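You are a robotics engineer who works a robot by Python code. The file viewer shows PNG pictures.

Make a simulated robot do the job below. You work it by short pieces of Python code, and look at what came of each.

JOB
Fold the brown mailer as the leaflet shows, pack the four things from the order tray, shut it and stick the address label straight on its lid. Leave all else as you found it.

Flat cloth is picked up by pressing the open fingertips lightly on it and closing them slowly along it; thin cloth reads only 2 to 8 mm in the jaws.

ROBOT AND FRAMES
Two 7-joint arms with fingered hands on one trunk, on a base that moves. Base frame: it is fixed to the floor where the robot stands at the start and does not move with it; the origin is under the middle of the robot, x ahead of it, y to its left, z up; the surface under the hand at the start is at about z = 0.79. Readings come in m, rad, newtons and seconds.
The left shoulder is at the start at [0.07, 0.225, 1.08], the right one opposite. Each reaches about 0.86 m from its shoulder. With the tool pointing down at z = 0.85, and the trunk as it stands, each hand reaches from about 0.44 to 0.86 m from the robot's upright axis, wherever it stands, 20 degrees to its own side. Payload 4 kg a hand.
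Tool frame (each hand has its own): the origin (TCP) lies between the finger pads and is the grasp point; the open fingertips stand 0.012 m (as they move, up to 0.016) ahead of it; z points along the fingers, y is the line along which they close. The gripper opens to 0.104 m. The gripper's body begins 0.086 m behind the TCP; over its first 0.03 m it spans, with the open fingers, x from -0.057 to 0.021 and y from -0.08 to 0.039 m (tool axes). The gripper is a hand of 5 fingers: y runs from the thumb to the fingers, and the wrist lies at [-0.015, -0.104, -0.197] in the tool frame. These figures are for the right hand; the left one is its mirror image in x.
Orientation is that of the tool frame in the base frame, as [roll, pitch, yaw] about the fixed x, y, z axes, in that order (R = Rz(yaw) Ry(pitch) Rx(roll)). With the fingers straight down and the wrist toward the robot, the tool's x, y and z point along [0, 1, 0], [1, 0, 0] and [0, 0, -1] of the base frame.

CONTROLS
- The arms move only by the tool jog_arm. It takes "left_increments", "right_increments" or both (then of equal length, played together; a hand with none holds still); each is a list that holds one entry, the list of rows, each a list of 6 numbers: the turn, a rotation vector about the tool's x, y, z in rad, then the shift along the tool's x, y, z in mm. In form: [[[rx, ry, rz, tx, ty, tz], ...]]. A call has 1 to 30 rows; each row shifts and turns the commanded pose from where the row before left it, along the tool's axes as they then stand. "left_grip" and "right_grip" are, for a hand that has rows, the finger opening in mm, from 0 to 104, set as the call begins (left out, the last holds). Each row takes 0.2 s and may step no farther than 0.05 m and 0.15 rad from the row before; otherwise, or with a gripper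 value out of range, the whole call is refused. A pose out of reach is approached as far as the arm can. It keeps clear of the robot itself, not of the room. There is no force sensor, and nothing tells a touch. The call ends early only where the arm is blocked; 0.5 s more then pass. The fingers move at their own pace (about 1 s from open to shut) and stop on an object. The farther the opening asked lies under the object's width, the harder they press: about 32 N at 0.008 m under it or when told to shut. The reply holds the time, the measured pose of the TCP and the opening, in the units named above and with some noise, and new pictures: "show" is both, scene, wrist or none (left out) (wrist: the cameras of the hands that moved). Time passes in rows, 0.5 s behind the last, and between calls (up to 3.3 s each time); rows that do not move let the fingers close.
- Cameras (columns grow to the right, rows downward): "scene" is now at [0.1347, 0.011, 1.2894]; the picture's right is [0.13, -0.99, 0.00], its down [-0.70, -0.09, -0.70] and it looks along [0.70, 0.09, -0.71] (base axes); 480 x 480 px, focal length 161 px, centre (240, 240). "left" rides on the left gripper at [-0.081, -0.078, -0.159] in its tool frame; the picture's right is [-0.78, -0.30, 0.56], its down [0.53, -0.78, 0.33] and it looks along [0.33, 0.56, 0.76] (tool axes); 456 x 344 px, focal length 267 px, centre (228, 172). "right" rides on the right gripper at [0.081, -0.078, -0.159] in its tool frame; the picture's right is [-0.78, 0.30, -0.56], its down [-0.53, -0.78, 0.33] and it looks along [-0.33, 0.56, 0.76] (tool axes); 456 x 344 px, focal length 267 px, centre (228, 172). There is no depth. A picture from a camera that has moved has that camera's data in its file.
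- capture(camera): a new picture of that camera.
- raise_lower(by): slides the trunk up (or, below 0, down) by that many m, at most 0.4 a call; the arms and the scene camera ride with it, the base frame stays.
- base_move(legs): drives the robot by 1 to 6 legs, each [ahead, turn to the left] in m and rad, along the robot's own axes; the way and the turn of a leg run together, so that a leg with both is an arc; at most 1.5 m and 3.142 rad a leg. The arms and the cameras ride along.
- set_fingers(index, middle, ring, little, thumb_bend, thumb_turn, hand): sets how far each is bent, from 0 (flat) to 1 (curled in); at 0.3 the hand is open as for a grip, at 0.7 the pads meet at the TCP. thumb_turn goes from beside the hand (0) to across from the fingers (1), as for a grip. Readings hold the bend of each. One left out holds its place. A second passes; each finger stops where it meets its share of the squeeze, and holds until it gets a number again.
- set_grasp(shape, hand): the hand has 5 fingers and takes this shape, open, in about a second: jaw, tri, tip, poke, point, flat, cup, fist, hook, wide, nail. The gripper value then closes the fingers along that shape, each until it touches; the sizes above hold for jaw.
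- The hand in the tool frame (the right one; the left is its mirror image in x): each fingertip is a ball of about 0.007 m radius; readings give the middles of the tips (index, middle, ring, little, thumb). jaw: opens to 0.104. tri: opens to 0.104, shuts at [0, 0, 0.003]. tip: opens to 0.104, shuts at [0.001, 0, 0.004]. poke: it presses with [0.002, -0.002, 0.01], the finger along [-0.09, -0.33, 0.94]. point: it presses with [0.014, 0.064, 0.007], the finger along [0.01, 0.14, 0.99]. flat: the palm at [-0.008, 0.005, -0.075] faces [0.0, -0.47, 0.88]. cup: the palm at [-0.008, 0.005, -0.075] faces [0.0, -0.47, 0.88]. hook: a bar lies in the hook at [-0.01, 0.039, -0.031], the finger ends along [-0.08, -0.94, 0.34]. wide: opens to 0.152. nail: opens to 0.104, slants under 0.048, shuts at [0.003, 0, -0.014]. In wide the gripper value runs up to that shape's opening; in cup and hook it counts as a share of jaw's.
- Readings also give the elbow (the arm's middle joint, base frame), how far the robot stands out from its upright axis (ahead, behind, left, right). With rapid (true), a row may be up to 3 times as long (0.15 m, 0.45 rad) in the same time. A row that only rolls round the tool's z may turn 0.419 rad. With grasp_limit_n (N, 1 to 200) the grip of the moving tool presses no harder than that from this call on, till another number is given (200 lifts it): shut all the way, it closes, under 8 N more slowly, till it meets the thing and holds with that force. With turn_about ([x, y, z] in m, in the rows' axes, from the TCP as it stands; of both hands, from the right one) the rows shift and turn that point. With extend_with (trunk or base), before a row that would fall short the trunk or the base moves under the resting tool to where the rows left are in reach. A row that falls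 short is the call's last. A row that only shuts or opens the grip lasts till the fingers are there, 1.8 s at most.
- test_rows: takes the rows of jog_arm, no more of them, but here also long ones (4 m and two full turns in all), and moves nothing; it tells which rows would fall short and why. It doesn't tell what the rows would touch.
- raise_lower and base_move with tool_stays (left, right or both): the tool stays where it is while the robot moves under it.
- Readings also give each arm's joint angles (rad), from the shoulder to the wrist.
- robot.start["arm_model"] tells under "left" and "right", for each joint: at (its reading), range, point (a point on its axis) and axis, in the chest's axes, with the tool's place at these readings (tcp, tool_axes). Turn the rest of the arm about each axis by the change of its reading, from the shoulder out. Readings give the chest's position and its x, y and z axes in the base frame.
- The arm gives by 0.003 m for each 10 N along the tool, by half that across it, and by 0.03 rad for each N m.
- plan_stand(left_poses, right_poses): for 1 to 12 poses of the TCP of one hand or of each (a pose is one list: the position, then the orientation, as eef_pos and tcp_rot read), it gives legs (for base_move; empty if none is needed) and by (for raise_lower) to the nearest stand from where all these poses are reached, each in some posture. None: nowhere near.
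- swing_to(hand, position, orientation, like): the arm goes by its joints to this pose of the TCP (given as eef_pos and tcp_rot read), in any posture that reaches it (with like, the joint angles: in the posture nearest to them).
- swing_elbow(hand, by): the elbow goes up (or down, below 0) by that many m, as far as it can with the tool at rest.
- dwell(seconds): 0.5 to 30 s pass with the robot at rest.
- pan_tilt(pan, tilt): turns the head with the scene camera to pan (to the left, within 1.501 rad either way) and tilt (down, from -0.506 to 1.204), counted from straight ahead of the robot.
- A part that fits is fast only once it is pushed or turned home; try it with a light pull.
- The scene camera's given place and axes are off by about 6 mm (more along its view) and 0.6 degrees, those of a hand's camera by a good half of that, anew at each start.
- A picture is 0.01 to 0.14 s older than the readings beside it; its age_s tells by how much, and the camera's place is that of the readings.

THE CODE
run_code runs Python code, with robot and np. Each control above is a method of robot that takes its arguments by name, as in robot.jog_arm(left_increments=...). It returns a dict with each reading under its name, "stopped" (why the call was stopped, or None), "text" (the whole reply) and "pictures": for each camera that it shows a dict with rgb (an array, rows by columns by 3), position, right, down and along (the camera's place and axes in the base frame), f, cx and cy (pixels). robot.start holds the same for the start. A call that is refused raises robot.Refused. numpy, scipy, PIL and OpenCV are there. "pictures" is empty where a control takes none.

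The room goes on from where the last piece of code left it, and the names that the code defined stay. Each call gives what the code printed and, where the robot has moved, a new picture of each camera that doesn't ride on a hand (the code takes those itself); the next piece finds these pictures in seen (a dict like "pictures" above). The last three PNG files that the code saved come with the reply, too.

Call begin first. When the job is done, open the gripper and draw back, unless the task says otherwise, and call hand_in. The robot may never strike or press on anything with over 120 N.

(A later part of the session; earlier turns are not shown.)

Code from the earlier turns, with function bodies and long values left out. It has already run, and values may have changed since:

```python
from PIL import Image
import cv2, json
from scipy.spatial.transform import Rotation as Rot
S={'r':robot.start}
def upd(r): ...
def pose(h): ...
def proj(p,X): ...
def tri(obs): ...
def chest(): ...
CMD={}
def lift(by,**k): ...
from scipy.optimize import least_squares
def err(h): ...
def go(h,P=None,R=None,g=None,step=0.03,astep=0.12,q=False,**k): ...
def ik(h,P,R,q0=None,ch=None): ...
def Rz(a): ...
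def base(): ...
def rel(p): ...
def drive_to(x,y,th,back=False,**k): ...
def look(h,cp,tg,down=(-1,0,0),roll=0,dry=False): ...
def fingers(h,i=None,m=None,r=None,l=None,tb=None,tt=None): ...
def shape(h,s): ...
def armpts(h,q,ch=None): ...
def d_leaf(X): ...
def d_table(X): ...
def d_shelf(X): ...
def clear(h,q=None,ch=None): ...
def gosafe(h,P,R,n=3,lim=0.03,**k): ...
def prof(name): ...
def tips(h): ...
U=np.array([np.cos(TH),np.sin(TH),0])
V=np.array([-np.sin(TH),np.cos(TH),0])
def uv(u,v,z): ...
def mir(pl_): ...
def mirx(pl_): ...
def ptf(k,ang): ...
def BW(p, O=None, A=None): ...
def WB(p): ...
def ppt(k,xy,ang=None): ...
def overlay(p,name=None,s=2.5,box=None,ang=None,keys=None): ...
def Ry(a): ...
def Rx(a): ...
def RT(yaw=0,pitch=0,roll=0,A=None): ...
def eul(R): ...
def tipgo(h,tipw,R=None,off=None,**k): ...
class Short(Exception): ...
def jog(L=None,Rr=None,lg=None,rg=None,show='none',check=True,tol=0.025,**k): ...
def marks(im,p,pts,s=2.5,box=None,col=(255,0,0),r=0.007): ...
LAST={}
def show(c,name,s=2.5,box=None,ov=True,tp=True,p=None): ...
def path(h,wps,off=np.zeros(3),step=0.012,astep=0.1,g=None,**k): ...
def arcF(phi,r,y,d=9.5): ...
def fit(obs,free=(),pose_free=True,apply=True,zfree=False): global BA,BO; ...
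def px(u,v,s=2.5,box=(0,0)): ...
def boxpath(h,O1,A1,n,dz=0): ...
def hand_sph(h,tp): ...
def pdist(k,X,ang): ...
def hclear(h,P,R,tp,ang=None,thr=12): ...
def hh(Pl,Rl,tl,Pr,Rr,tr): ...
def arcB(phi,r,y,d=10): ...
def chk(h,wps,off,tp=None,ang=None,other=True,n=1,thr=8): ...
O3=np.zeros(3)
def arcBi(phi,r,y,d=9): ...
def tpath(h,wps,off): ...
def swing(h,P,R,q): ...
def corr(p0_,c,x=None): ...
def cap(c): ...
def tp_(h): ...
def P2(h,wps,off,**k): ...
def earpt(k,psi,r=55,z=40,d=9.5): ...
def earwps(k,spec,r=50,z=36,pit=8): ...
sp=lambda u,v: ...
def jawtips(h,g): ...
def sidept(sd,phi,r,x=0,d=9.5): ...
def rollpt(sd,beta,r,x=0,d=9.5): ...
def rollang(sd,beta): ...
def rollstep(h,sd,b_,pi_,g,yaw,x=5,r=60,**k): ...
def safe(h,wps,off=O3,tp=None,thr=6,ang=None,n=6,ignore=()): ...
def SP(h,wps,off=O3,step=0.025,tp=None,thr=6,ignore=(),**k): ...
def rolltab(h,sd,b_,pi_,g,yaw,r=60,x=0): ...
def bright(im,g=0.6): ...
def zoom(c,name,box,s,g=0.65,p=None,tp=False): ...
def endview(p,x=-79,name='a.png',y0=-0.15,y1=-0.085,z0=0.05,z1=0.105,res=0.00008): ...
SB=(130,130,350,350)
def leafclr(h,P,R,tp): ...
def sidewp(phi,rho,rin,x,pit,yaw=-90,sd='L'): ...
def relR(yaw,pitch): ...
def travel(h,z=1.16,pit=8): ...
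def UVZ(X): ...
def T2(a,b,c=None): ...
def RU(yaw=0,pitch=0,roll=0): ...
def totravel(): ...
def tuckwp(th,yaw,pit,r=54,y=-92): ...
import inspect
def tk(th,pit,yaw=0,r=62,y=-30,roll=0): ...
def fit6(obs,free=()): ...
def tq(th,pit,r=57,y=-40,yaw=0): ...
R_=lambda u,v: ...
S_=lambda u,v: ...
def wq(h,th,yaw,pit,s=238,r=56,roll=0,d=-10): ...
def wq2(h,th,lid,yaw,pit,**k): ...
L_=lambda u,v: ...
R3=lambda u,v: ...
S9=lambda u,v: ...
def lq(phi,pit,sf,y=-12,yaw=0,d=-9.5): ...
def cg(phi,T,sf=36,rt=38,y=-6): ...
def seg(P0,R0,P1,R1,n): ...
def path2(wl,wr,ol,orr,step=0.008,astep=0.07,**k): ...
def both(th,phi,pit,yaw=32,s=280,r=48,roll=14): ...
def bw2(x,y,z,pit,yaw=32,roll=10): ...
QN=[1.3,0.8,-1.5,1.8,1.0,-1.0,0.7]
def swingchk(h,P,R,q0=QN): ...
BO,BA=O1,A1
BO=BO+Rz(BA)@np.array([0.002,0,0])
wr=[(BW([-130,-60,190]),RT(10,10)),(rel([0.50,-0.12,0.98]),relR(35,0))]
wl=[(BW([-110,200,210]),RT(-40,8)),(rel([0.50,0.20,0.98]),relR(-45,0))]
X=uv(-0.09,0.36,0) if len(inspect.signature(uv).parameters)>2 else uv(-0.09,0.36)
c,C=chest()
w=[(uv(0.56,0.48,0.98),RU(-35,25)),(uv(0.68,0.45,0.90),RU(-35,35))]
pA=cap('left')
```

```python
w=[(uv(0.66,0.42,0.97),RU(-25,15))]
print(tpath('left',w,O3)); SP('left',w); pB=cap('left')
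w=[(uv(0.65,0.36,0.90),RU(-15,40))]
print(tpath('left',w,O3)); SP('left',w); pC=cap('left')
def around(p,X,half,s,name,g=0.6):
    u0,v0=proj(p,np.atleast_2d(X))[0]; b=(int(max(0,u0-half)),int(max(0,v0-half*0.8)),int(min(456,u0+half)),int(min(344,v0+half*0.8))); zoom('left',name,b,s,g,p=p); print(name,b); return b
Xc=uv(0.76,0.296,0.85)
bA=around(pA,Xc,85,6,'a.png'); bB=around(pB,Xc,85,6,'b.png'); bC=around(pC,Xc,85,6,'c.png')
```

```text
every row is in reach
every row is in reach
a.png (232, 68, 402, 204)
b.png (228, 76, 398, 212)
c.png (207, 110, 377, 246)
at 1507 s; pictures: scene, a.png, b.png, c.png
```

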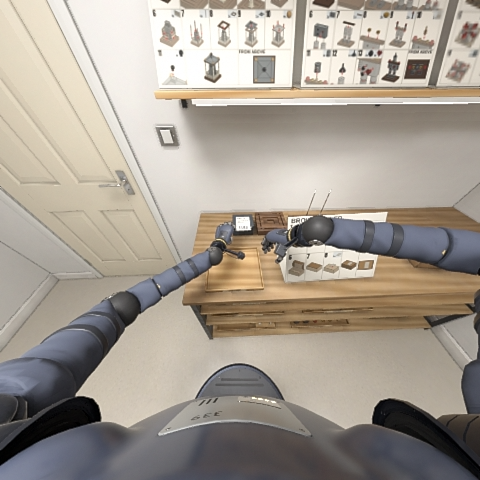

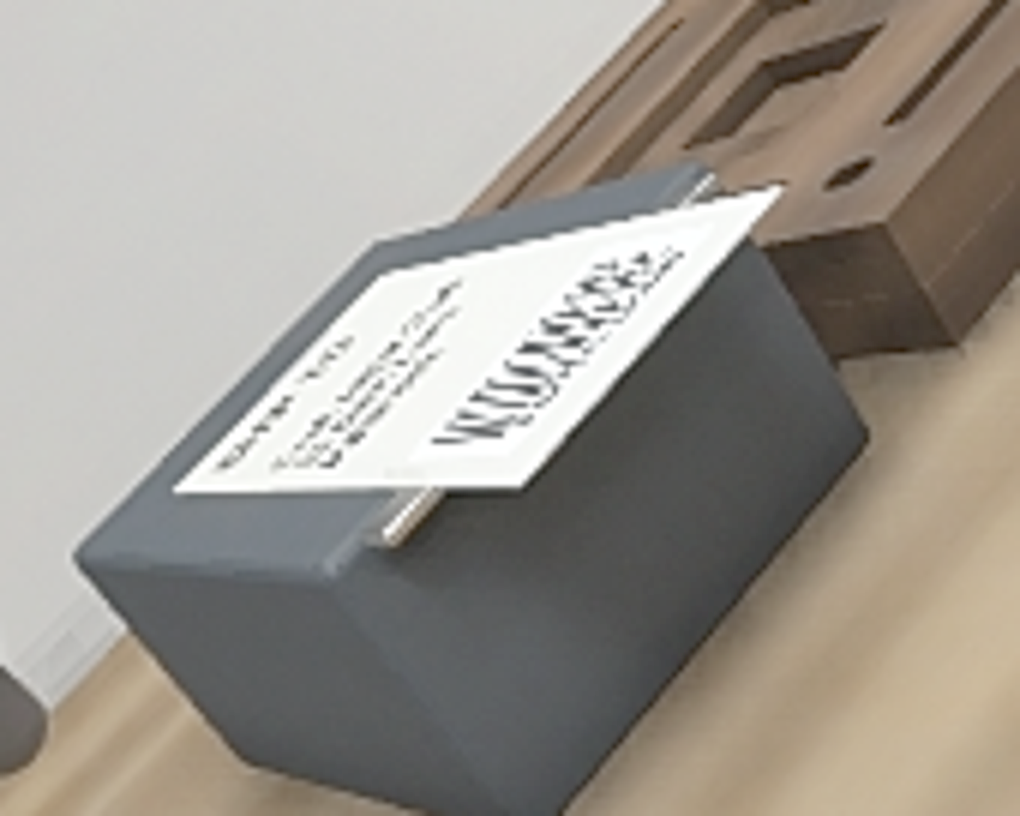

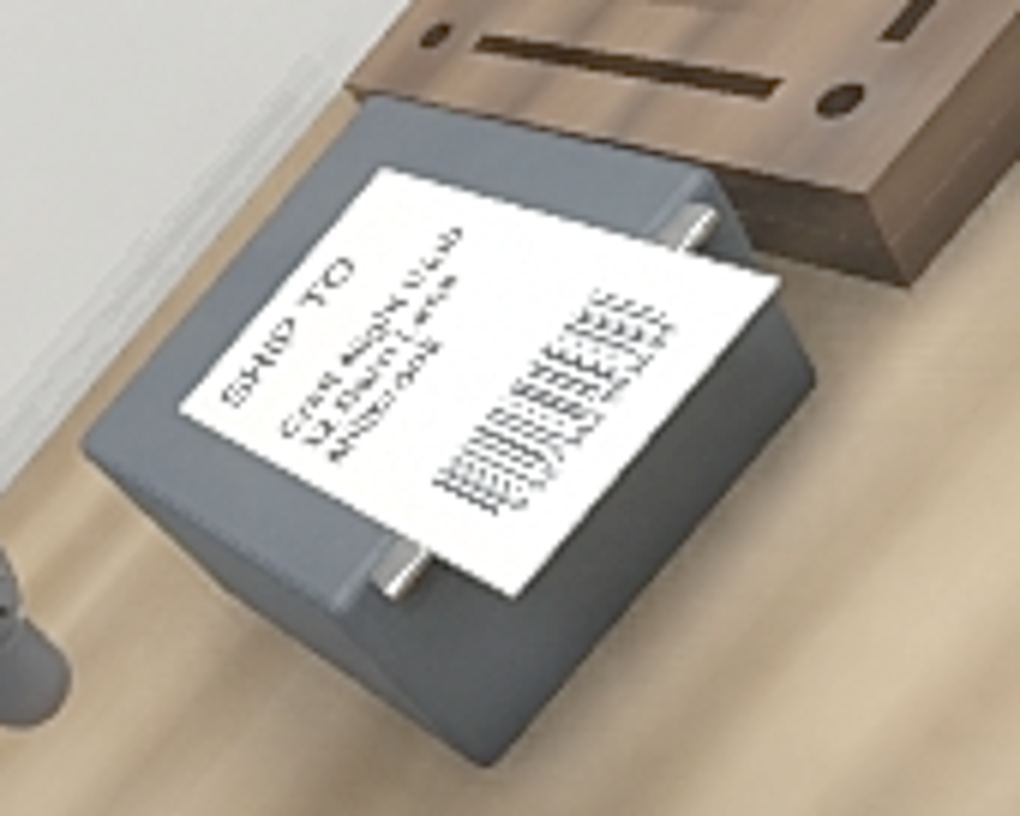

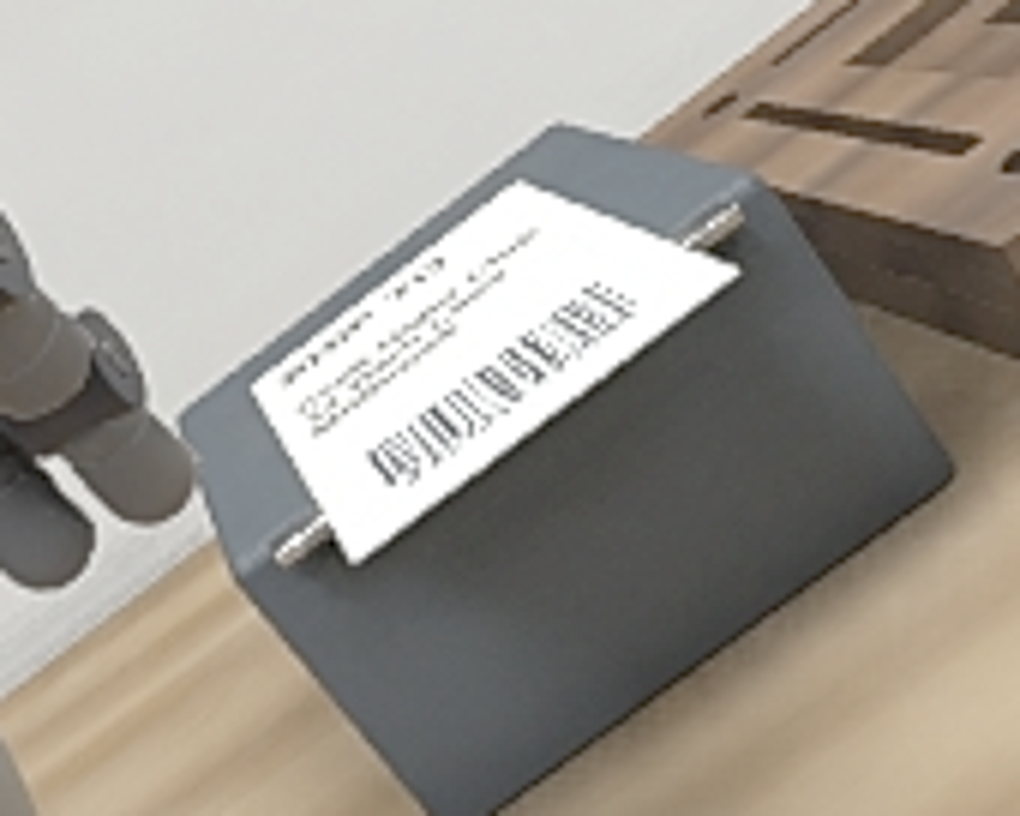

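```python
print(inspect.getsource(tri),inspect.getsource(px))
A6=lambda u,v:(pA,*px(u,v,6,bA)); B6=lambda u,v:(pB,*px(u,v,6,bB)); C6=lambda u,v:(pC,*px(u,v,6,bC))
pts={'FL':[A6(173,490),B6(178,410),C6(249,387)],'FR':[A6(385,275),B6(381,167),C6(518,179)],'NR':[A6(786,185),B6(781,280),C6(741,270)],'NL':[A6(523,487),B6(514,600),C6(353,566)],
'barL':[A6(395,544),B6(396,598),C6(284,565)],'barR':[A6(716,178),B6(718,215),C6(743,214)],'topL':[A6(335,582),B6(340,613),C6(240,580)],'topR':[A6(702,163),B6(708,170),C6(760,180)],'botR':[A6(870,440),B6(818,380),C6(957,476)]}
LAB={}
for k,o in pts.items():
    try: r=tri(o)
    except Exception as e: r=tri([(a,(b,c)) for a,b,c in o])
    X=r[0] if isinstance(r,tuple) else r; LAB[k]=X; print(k,UVZ(X), r[1] if isinstance(r,tuple) else '')
```

```text
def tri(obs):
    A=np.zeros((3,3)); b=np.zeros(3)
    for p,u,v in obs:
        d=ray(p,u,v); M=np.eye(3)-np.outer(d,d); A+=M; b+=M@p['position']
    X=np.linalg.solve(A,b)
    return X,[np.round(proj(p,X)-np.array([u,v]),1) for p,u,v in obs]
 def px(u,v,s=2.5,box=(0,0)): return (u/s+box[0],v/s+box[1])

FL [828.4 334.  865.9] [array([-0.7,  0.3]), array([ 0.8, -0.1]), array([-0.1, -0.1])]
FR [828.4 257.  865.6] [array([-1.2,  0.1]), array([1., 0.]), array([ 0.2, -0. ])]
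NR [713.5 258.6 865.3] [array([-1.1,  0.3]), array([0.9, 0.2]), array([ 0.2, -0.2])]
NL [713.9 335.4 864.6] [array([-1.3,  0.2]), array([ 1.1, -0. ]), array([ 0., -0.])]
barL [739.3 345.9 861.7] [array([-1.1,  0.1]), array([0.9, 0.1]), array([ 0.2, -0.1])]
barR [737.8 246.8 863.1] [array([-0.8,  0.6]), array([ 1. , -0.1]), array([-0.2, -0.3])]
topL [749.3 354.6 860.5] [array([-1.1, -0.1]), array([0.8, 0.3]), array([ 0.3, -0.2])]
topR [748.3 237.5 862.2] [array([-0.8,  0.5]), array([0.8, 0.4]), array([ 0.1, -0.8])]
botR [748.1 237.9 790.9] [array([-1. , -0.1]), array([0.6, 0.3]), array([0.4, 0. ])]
at 1507 s; pictures: none, as the robot has not moved
```

```python
c,C=chest(); print(c)
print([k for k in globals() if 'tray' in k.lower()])
def lowpts(h,P,R,tp):
    c_,r_,n_=hand_sph(h,tp); X=UVZ(c_@R.T+P); z=X[:,2]-r_; o=np.argsort(z)[:3]; return [(n_[i],X[i].round(),round(float(z[i]))) for i in o]
for dz in (-0.05,-0.1,-0.14):
    ch=(c+[0,0,dz],C)
    for pit in (58,62):
        P=uv(0.722,0.294,0.867); R=RU(-0.7,pit)
        q,a,b=ik('left',P,R,None,ch); print(dz,pit,q.round(2),round(a,4),round(b,3),{k:v for k,v in clear('left',q,ch).items() if k in('leaf','table')})
print(lowpts('left',P,R,jawtips('left',24)))
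# tray rim height
zoom('scene','a.png',(190,200,300,310),8)
```

```text
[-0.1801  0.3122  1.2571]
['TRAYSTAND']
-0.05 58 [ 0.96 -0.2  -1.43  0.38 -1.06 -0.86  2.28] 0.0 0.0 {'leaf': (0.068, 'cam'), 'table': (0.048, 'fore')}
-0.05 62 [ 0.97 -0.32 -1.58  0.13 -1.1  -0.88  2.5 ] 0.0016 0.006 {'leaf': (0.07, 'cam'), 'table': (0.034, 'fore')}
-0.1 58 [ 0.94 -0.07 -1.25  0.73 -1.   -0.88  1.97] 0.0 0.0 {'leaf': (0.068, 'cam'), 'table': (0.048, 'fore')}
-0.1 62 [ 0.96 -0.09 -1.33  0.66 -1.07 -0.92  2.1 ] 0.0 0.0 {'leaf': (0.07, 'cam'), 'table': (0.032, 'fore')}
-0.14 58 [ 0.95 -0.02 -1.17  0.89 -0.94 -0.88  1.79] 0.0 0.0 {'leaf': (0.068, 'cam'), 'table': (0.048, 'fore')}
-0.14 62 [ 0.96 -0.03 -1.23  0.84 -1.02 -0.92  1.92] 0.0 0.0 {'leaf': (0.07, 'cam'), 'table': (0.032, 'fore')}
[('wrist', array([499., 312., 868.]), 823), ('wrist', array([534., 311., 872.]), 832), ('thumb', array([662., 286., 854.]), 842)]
at 1507 s; pictures: a.png
```

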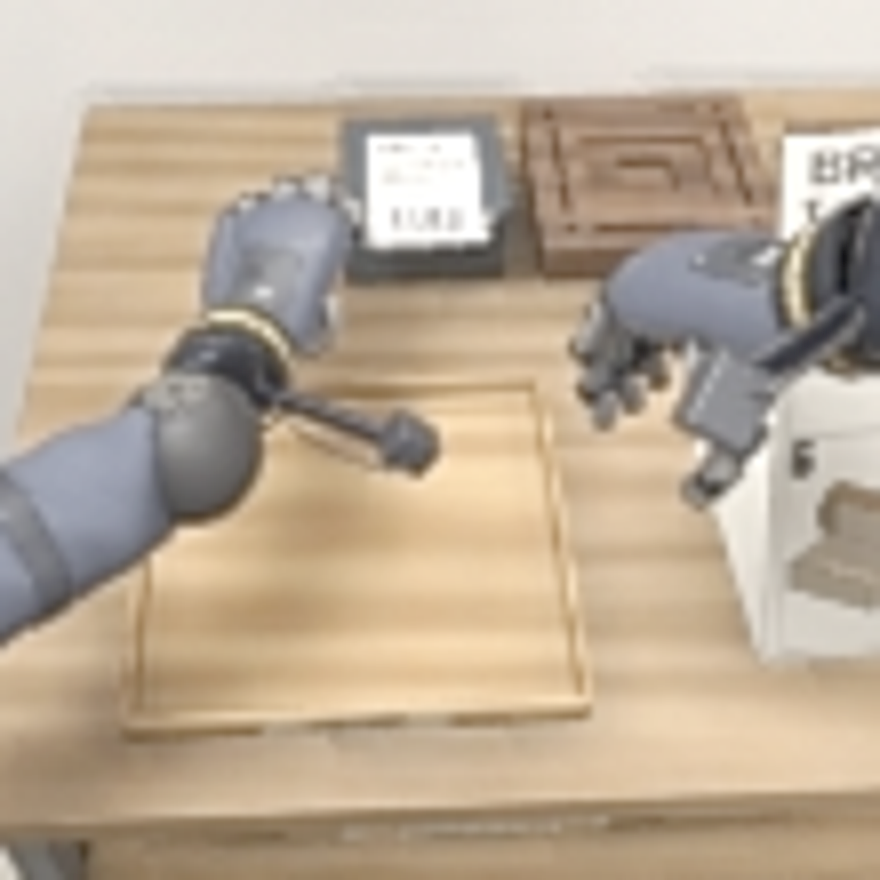

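```python
Pr=uv(0.41,0.19,1.06); Rr_=CMD['right'][1]
q,a,b=ik('right',Pr,Rr_,None,(c+[0,0,-0.1],C)); print(q.round(2),a,clear('right',q,(c+[0,0,-0.1],C)))
SP('right',[(Pr,None)])
lift(-0.10,tool_stays='both')
print(S['r']['chest position'],UVZ(pose('left')[0]),UVZ(pose('right')[0]),clear('right')['leaf'],clear('left'))
RG=RU(-0.7,58)
w=[(uv(0.66,0.32,0.885),RU(-5,52)),(uv(0.685,0.294,0.868),RG)]
print(tpath('left',w+[(uv(0.722,0.294,0.867),RG)],O3))
chk('left',w,O3,tp=jawtips('left',26))
```

```text
[ 1.81  0.98 -1.5   2.13  1.47 -1.17  0.6 ] 2.683251895254381e-06 {'leaf': (0.156, 'hand'), 'table': (0.315, 'hand'), 'shelf': (0.397, 'hand'), 'rwall': (1.024, 'upper'), 'bwall': (0.555, 'hand')}
[-0.181, 0.3132, 1.1571] [651.9 360.  899.1] [ 411.8  189.5 1057.2] (0.154, 'hand') {'leaf': (0.173, 'cam'), 'table': (0.124, 'hand'), 'shelf': (0.418, 'hand'), 'rwall': (1.525, 'cam'), 'bwall': (0.37, 'hand')}
every row is in reach
0 [-27. 998.  92.] {}   
1 [  1. 975.  75.] {}  ('table', (0.049, 'fore'))
at 1510 s; pictures: scene
```

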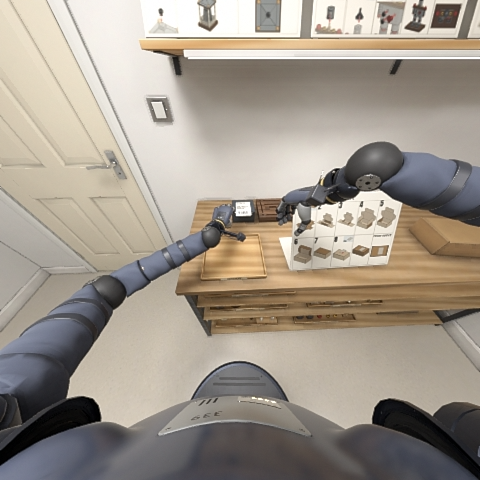

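```python
P2('left',[(uv(0.66,0.32,0.885),RU(-5,52)),(uv(0.685,0.294,0.8675),RG)],O3,step=0.01,g=26)
upd(robot.dwell(seconds=0.5))
print(UVZ(tips('left')),err('left'),clear('left'))
def labshow(c,name,Xs=None,s=2.2,box=None):
    p=cap(c); LAST[c]=p
    im=show(c,None,s,box,ov=False,tp=True,p=p).copy()
    if Xs is not None:
        q=proj(p,np.array(Xs)); b=box or (0,0); q=((q-np.array(b[:2]))*s).round().astype(np.int32); cv2.polylines(im,[q],True,(0,255,0),1)
    Image.fromarray(im).save(name); return p
LC=[LAB[k] for k in ('FL','FR','NR','NL')]
pD=labshow('left','l.png',LC,s=4,box=(130,90,390,290))
```

```text
[[698.1 288.5 882. ]
 [698.8 306.1 882.2]
 [695.1 322.8 883.8]
 [686.4 336.9 893. ]
 [675.8 296.6 847.6]] (array([-1. , -0. , -0.3]), array([0.1, 0.3, 0.1])) {'leaf': (0.058, 'cam'), 'table': (0.047, 'fore'), 'shelf': (0.464, 'hand'), 'rwall': (1.416, 'cam'), 'bwall': (0.357, 'hand')}
at 1513 s; pictures: scene, l.png
```

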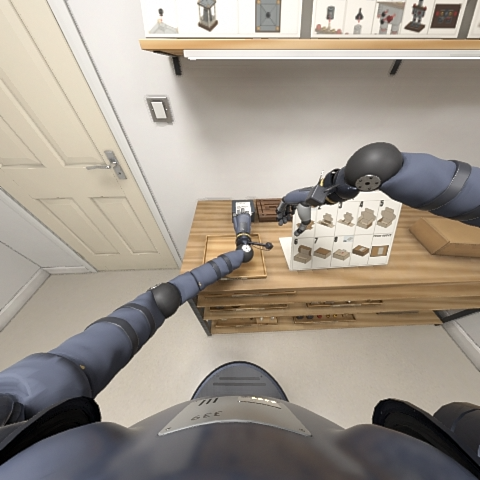

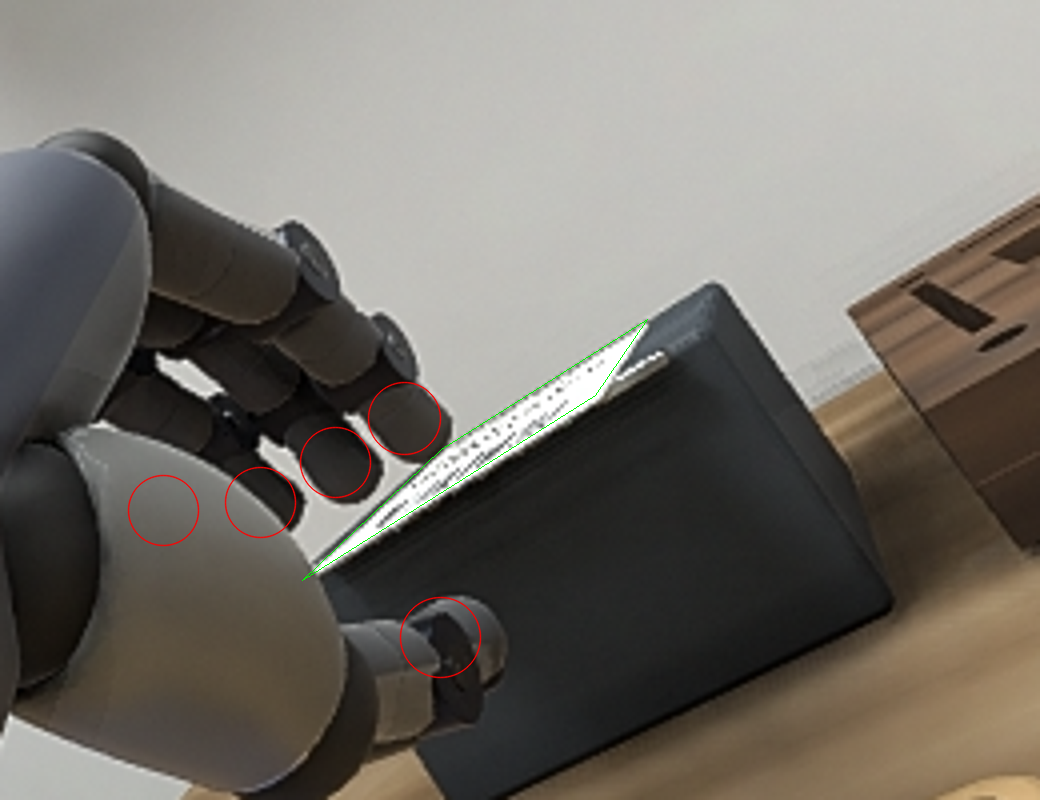

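```python
P2('left',[(uv(0.728,0.294,0.8675),RG)],O3,step=0.008)
go('left',g=10,q=True); upd(robot.dwell(seconds=0.5))
print(UVZ(tips('left')),err('left'))
labshow('left','l0.png',LC,s=4,box=(130,90,390,290))
go('left',g=0,grasp_limit_n=15); upd(robot.dwell(seconds=0.8))
print(UVZ(tips('left')),err('left'))
pD=labshow('left','l.png',LC,s=4,box=(130,90,390,290))
```

```text
[[736.6 288.4 875.3]
 [738.  305.9 874.4]
 [733.7 323.1 877.7]
 [725.3 336.  885.9]
 [722.7 295.  854.8]] (array([-1.2,  0.4, -0.5]), array([0.1, 0.2, 0. ]))
left at [0.5782 0.5293 0.8683] err [-1.7 -0.   0.8] [ 0.3 -0.1 -0.1] w 0.0008
[[733.  289.5 871.3]
 [733.3 305.4 872.7]
 [729.8 321.4 871.2]
 [717.8 337.5 876.8]
 [725.4 294.6 859.9]] (array([-1.8, -0.1,  0.7]), array([ 0.6, -0.2, -0. ]))
at 1518 s; pictures: scene, l0.png, l.png
```

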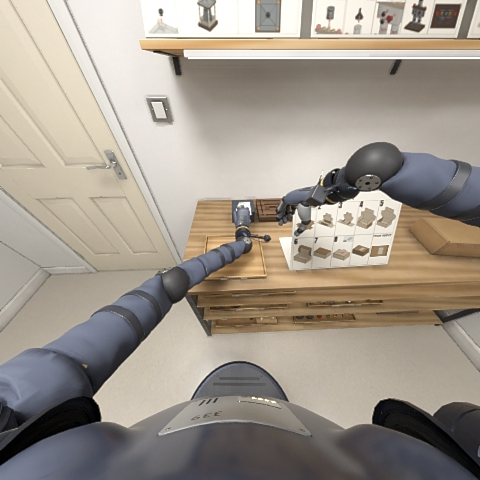

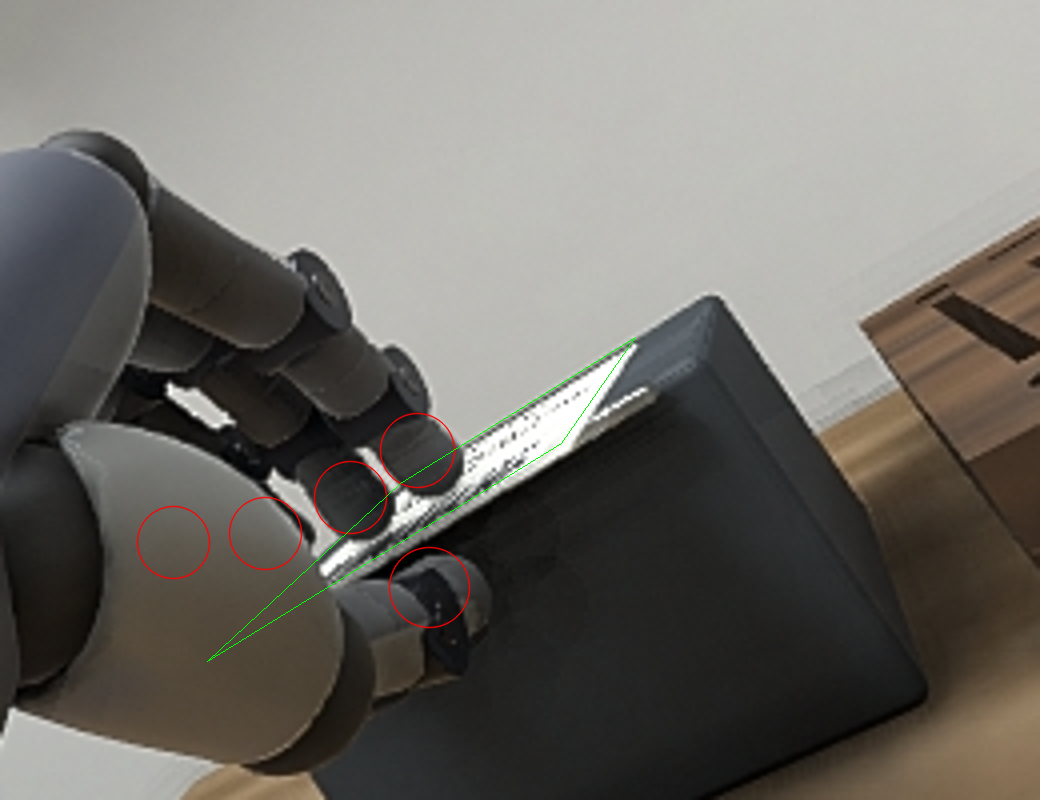

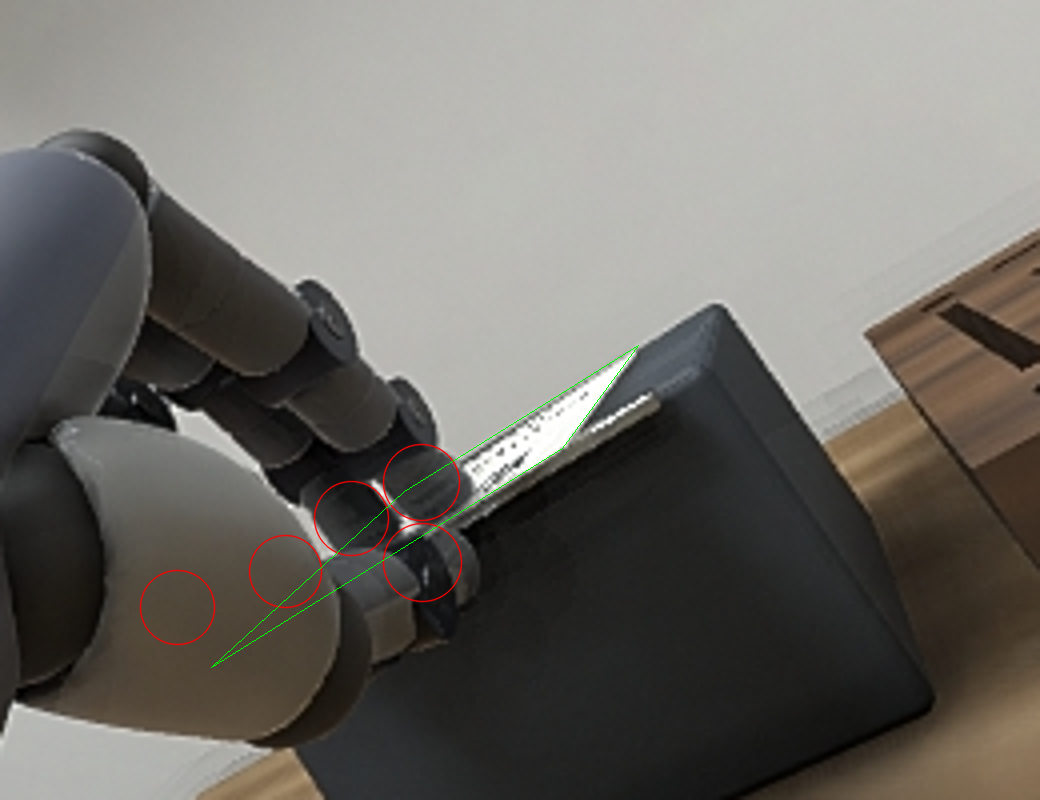

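```python
P=CMD['left'][0]
P2('left',[(P+[0,0,0.010],None)],O3,step=0.002)
print(UVZ(tips('left')),err('left'),S['r']['left_gripper_width'])
DISP=[LAB[k] for k in ('botR','topR','topL')]
pD=labshow('left','l.png',LC+DISP,s=4,box=(130,90,390,290))
zoom('scene','a.png',(215,185,275,245),12)
```

```text
[[733.7 288.3 880. ]
 [733.4 303.9 879.7]
 [730.2 321.8 879.2]
 [718.6 336.4 885.4]
 [724.9 293.9 869.8]] (array([-0.7, -1. , -0.6]), array([ 0.3, -0.1, -0.1])) 0.0
at 1520 s; pictures: scene, l.png, a.png
```

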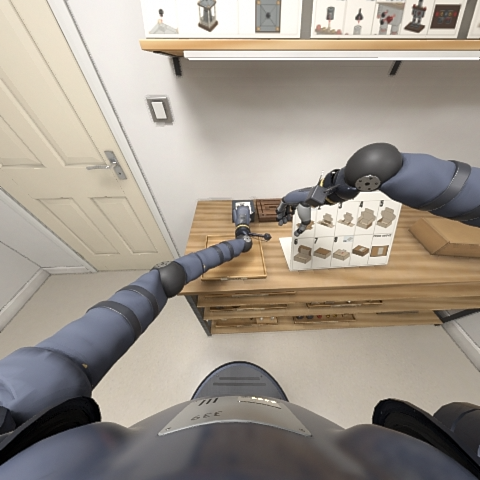

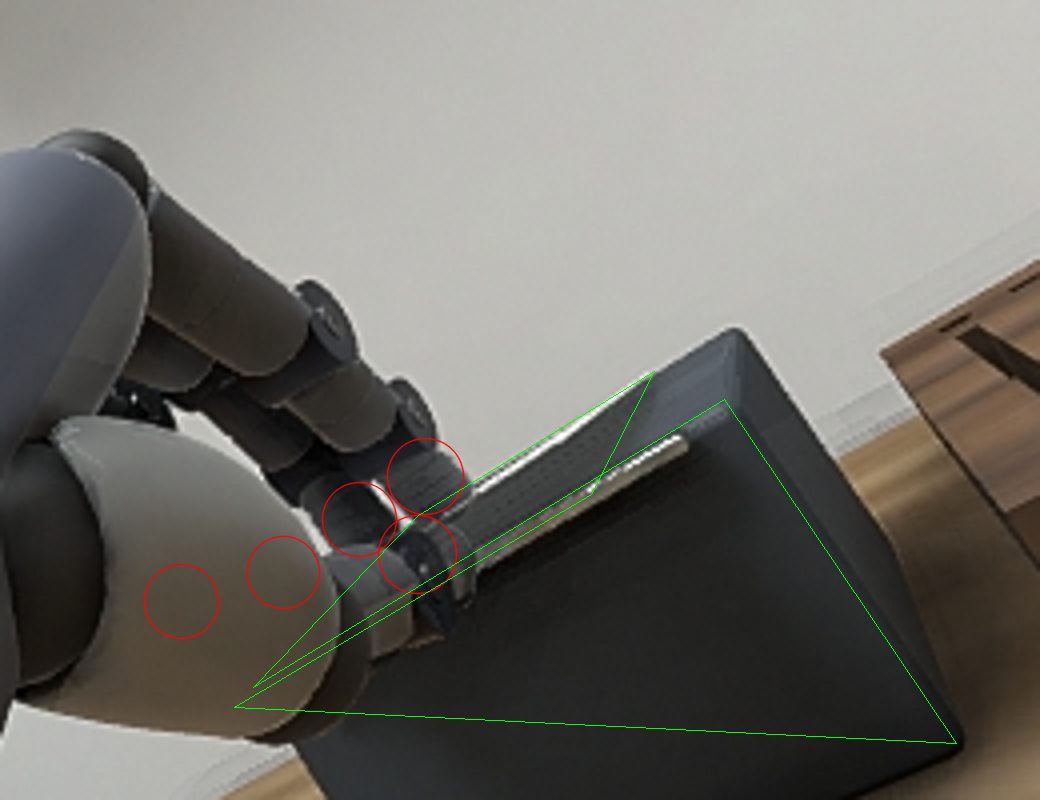

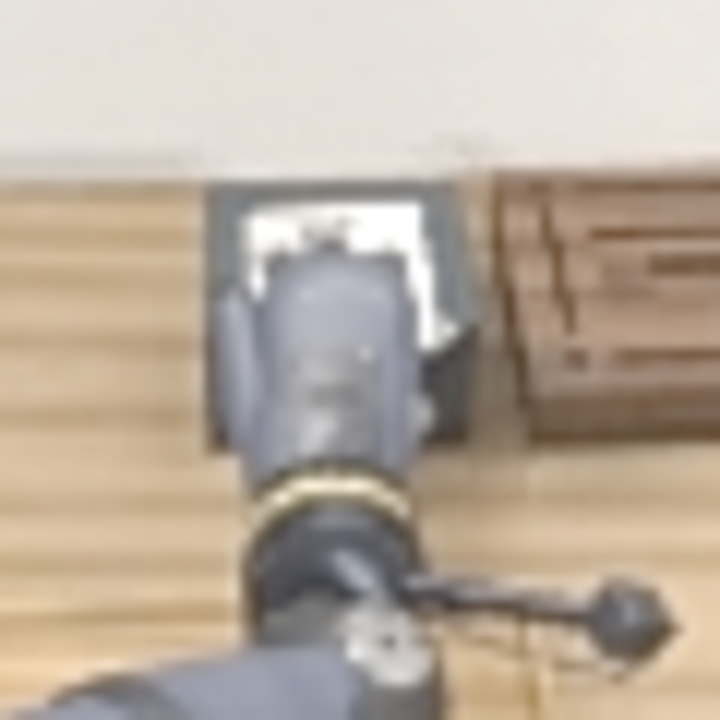

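```python
zoom('left','l0.png',(210,160,320,250),9,g=0.5,p=pD)
P2('left',[(P+[0,0,0.020]+U*0.002,None),(P+[0,0,0.028]+U*0.004,None)],O3,step=0.002)
print(UVZ(tips('left')),err('left'),S['r']['left_gripper_width'])
pD=cap('left'); zoom('left','l.png',(200,150,340,280),7,g=0.5,p=pD)
zoom('scene','a.png',(215,185,275,245),12)
```

```text
[[736.8 289.6 896.5]
 [736.7 305.7 895.4]
 [731.  321.5 897. ]
 [721.6 337.7 901.8]
 [728.2 294.9 886.8]] (array([-2. , -0.1, -2.1]), array([0.1, 0.1, 0. ])) 0.0
at 1522 s; pictures: scene, l0.png, l.png, a.png
```

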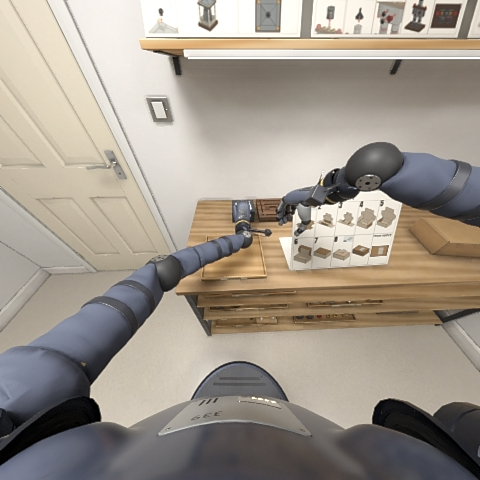

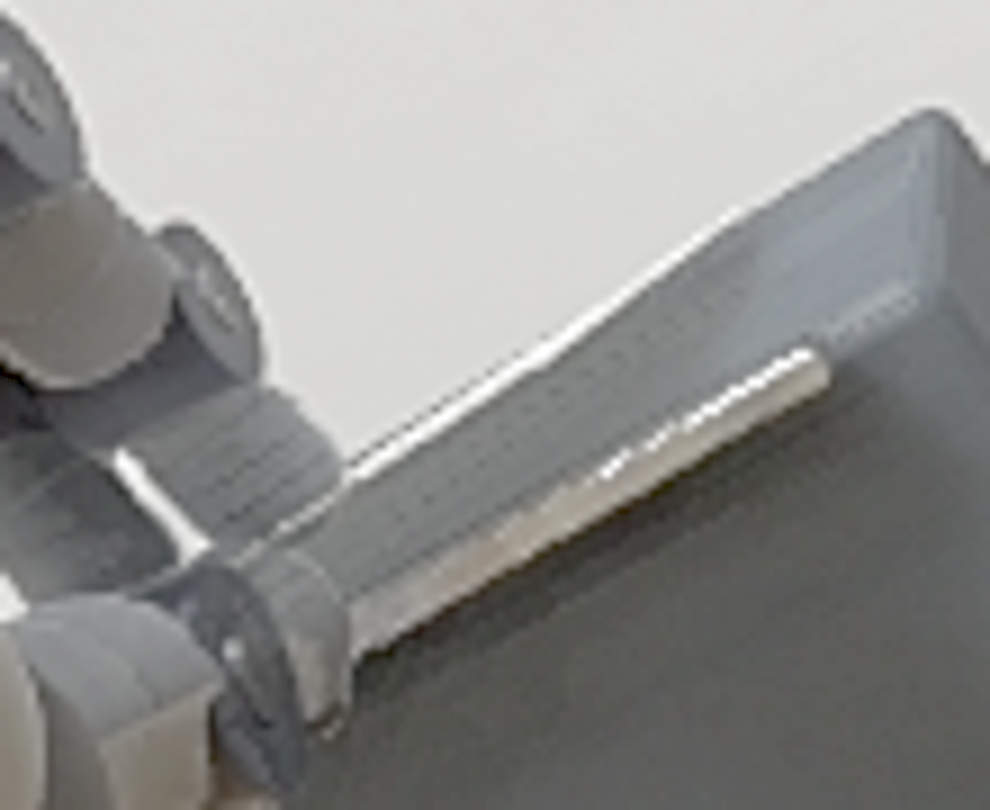

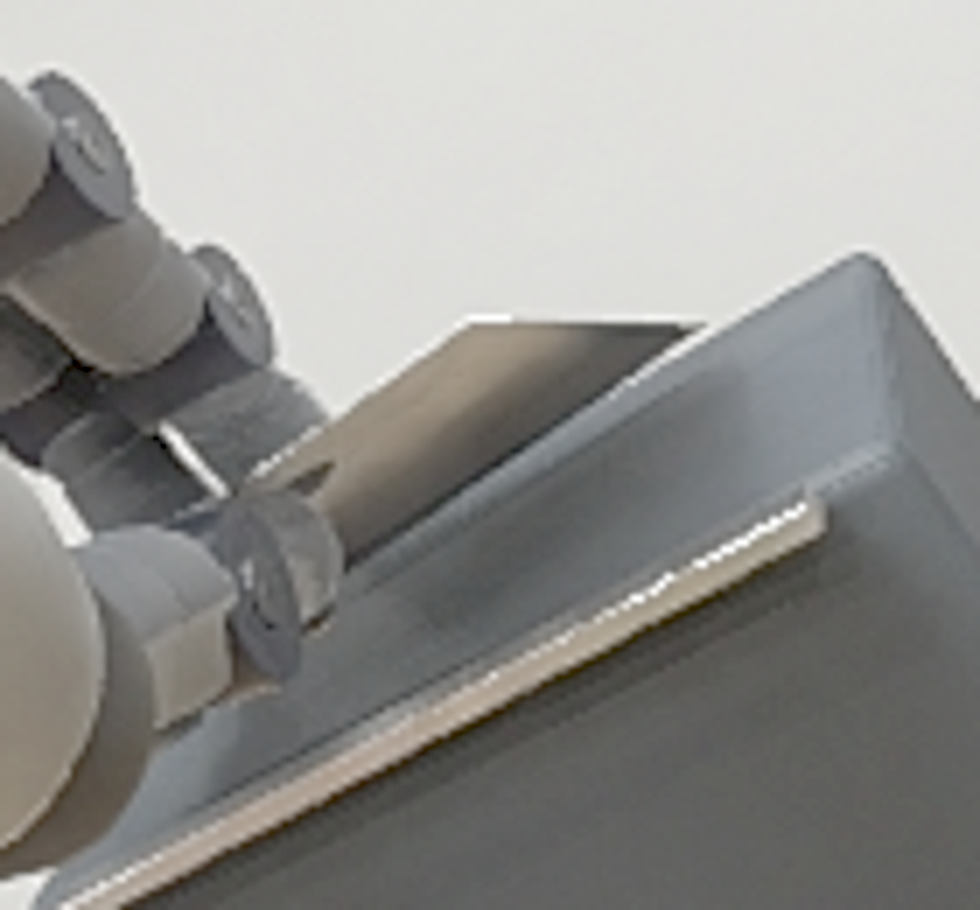

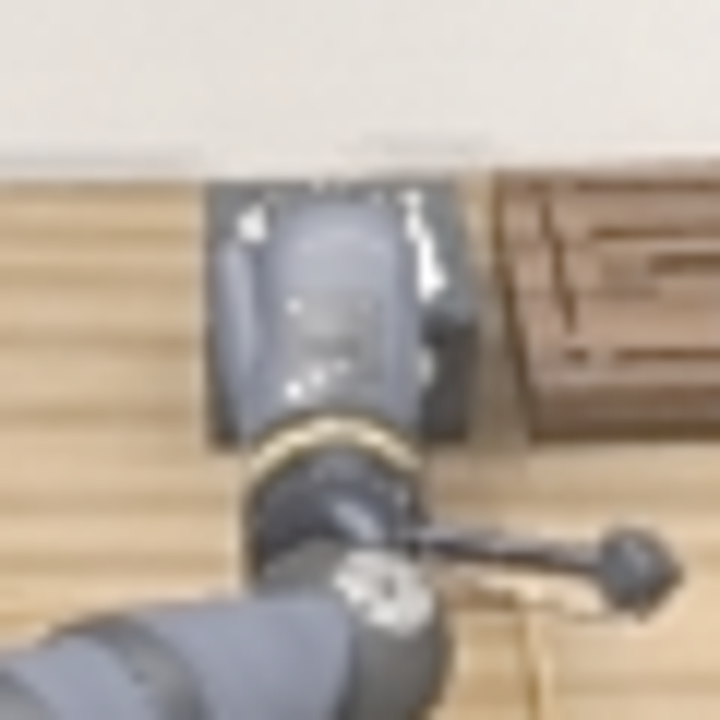

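```python
P1=CMD['left'][0]
P2('left',[(P1+[0,0,0.045],None)],O3,step=0.005)
pE=cap('left'); zoom('left','l0.png',(170,130,380,300),4.5,g=0.5,p=pE)
P2('left',[(P1+[0,0,0.075]-U*0.05+V*0.04,None)],O3,step=0.008)
print(UVZ(tips('left')),clear('left'))
pE=cap('left'); zoom('left','l.png',(170,130,380,300),4.5,g=0.5,p=pE)
zoom('scene','a.png',(200,175,290,255),10)
```

```text
[[687.3 328.6 971. ]
 [687.2 345.5 971. ]
 [682.1 362.  971.4]
 [672.4 377.8 977.2]
 [679.4 334.5 964. ]] {'leaf': (0.098, 'cam'), 'table': (0.15, 'fore'), 'shelf': (0.37, 'hand'), 'rwall': (1.454, 'cam'), 'bwall': (0.358, 'hand')}
at 1527 s; pictures: scene, l0.png, l.png, a.png
```

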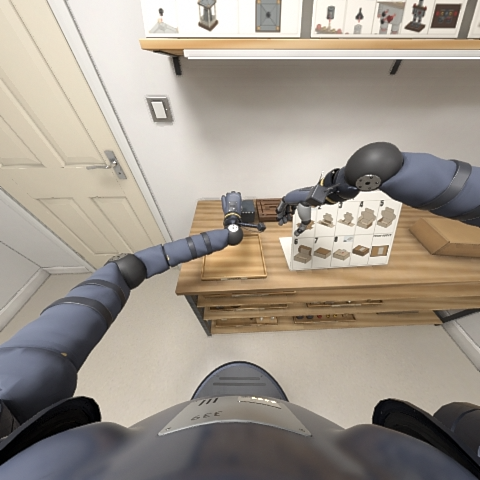

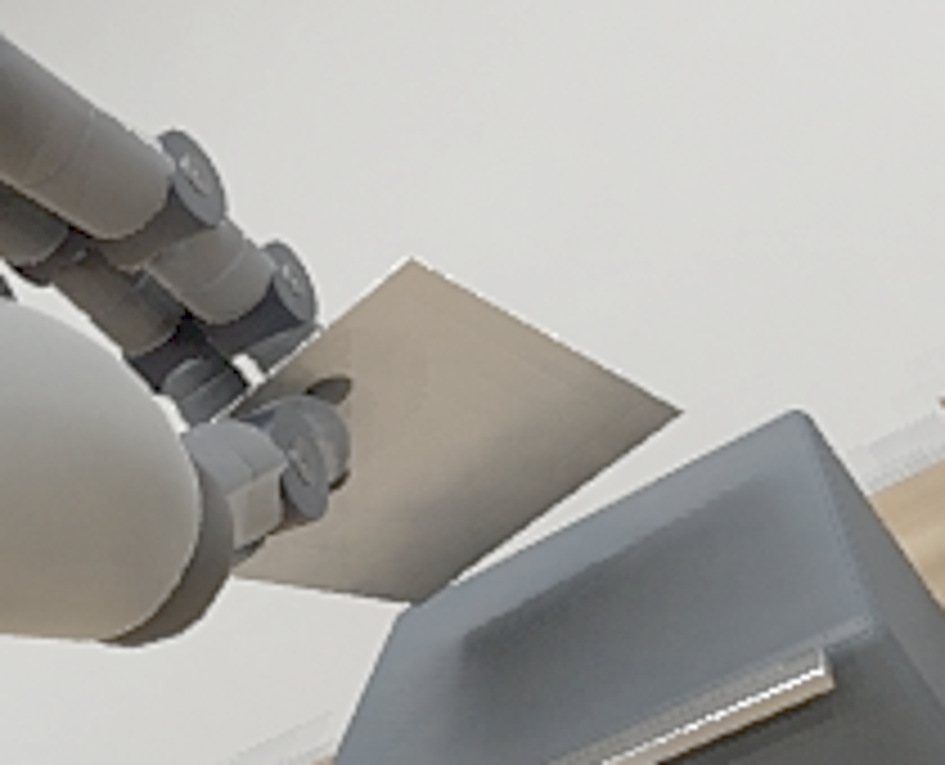

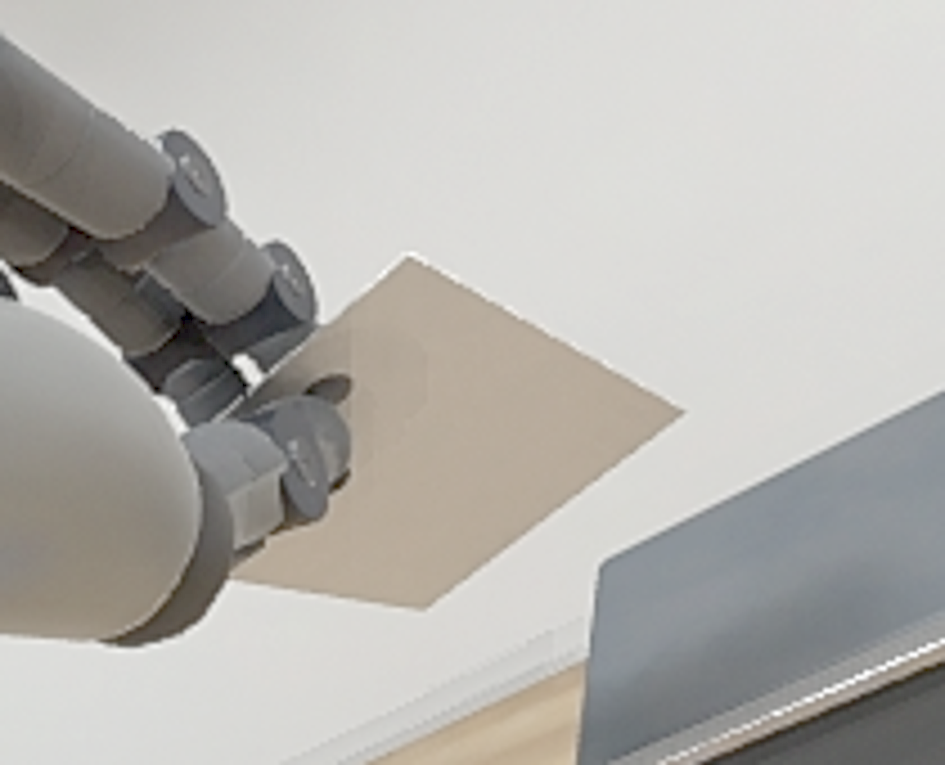

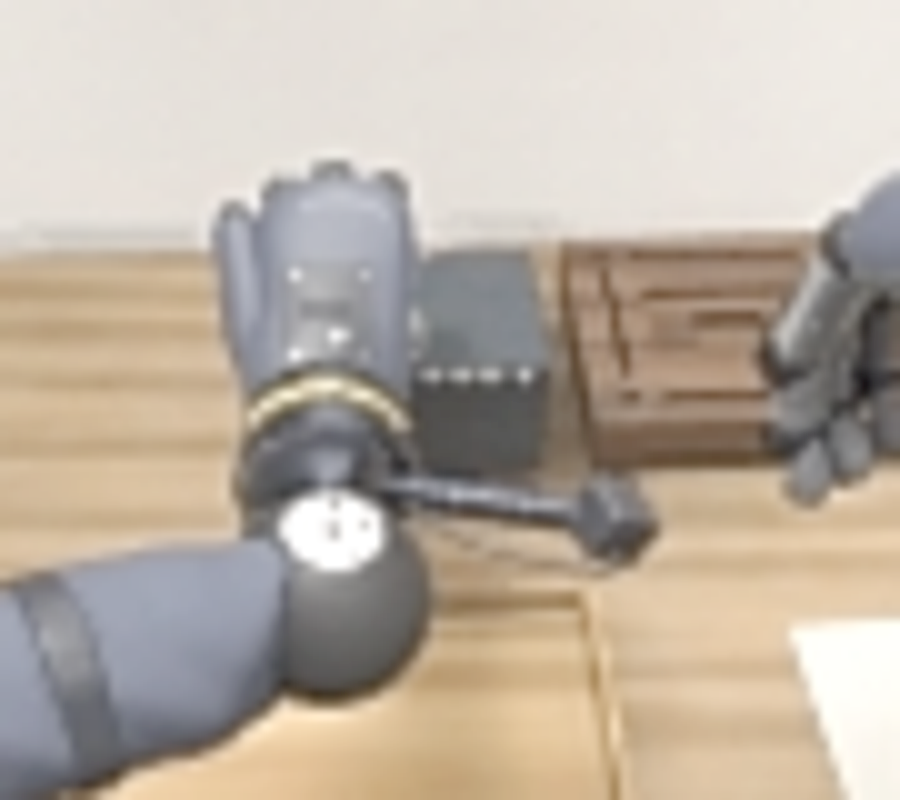

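```python
LL,LW=114.7,77.0
LCORN={'NR':(0,-LW/2),'NL':(0,LW/2),'FL':(LL,LW/2),'FR':(LL,-LW/2)}   # label frame: x from near to far, y left, z up (printed side)
def labfit(obs,P,R,x0=None,prior=True):
    """obs: (pic, corner or (cornerA,cornerB), (u,v)); returns label pose in the tool frame"""
    R0=np.array([[0,0,1.],[1,0,0],[0,1,0]]).T   # columns: label x,y,z in tool axes
    def un(x): return Rot.from_rotvec(np.radians(x[3:6])).as_matrix()@R0,x[:3]
    def W(x,c):
        Rl,t=un(x); return P+R@(Rl@np.array([*LCORN[c],0.])+t)/1000
    def f(x):
        res=[]
        for p,c,uv_ in obs:
            if isinstance(c,str): res+=list(proj(p,W(x,c)[None])[0]-uv_)
            else:
                q=proj(p,np.array([W(x,c[0]),W(x,c[1])])); d=q[1]-q[0]; d/=np.linalg.norm(d); e=np.array(uv_)-q[0]; res.append(d[0]*e[1]-d[1]*e[0])
        return np.r_[res,1e-3*x]
    s=least_squares(f,np.array([0,0,-12,0,0,0.]) if x0 is None else x0); Rl,t=un(s.x)
    print('t',t.round(1),'rot',s.x[3:].round(1),'res',f(s.x)[:-6].round(1)); return Rl,t,s.x
E=lambda u,v:px(u,v,4.5,(170,130))
Pm,Rm=pose('left')
obs=[(pE,'NR',E(409,254)),(pE,'FR',E(686,410)),(pE,'FL',E(426,609)),(pE,('NR','NL'),E(238,400)),(pE,('NL','FL'),E(236,579))]
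Rl,tl,xl=labfit(obs,Pm,Rm)
print('tips in label frame',((tp_('left')*1000-tl)@Rl).round(1))
print('label axes in table frame',np.array([Rm@Rl[:,i] for i in range(3)])@np.array([U,V,[0,0,1]]).T)
print({c:UVZ(Pm+Rm@(Rl@np.array([*LCORN[c],0.])+tl)/1000) for c in LCORN})
pr=cap('right'); zoom('right','r.png',(0,0,456,344),2.2,p=pr)
```

```text
t [ 4.3  0.7 -7.4] rot [ 2.8 -3.  -8.2] res [-0.2 -0.2  0.2  0.1 -0.2  0.   0.4  0.1]
tips in label frame [[ 12.  -10.4   3.8]
 [ 10.9   6.3   6. ]
 [  5.4  22.8   5.6]
 [ -6.8  37.8   6.8]
 [  9.1  -3.3  -5.6]]
label axes in table frame [[ 0.8201 -0.0636 -0.5687]
 [-0.0236  0.9892 -0.1447]
 [ 0.5718  0.1321  0.8097]]
{'NR': array([675.9, 301. , 978.8]), 'NL': array([674.1, 377.2, 967.7]), 'FL': array([768.2, 369.9, 902.4]), 'FR': array([770. , 293.7, 913.6])}
at 1527 s; pictures: r.png
```

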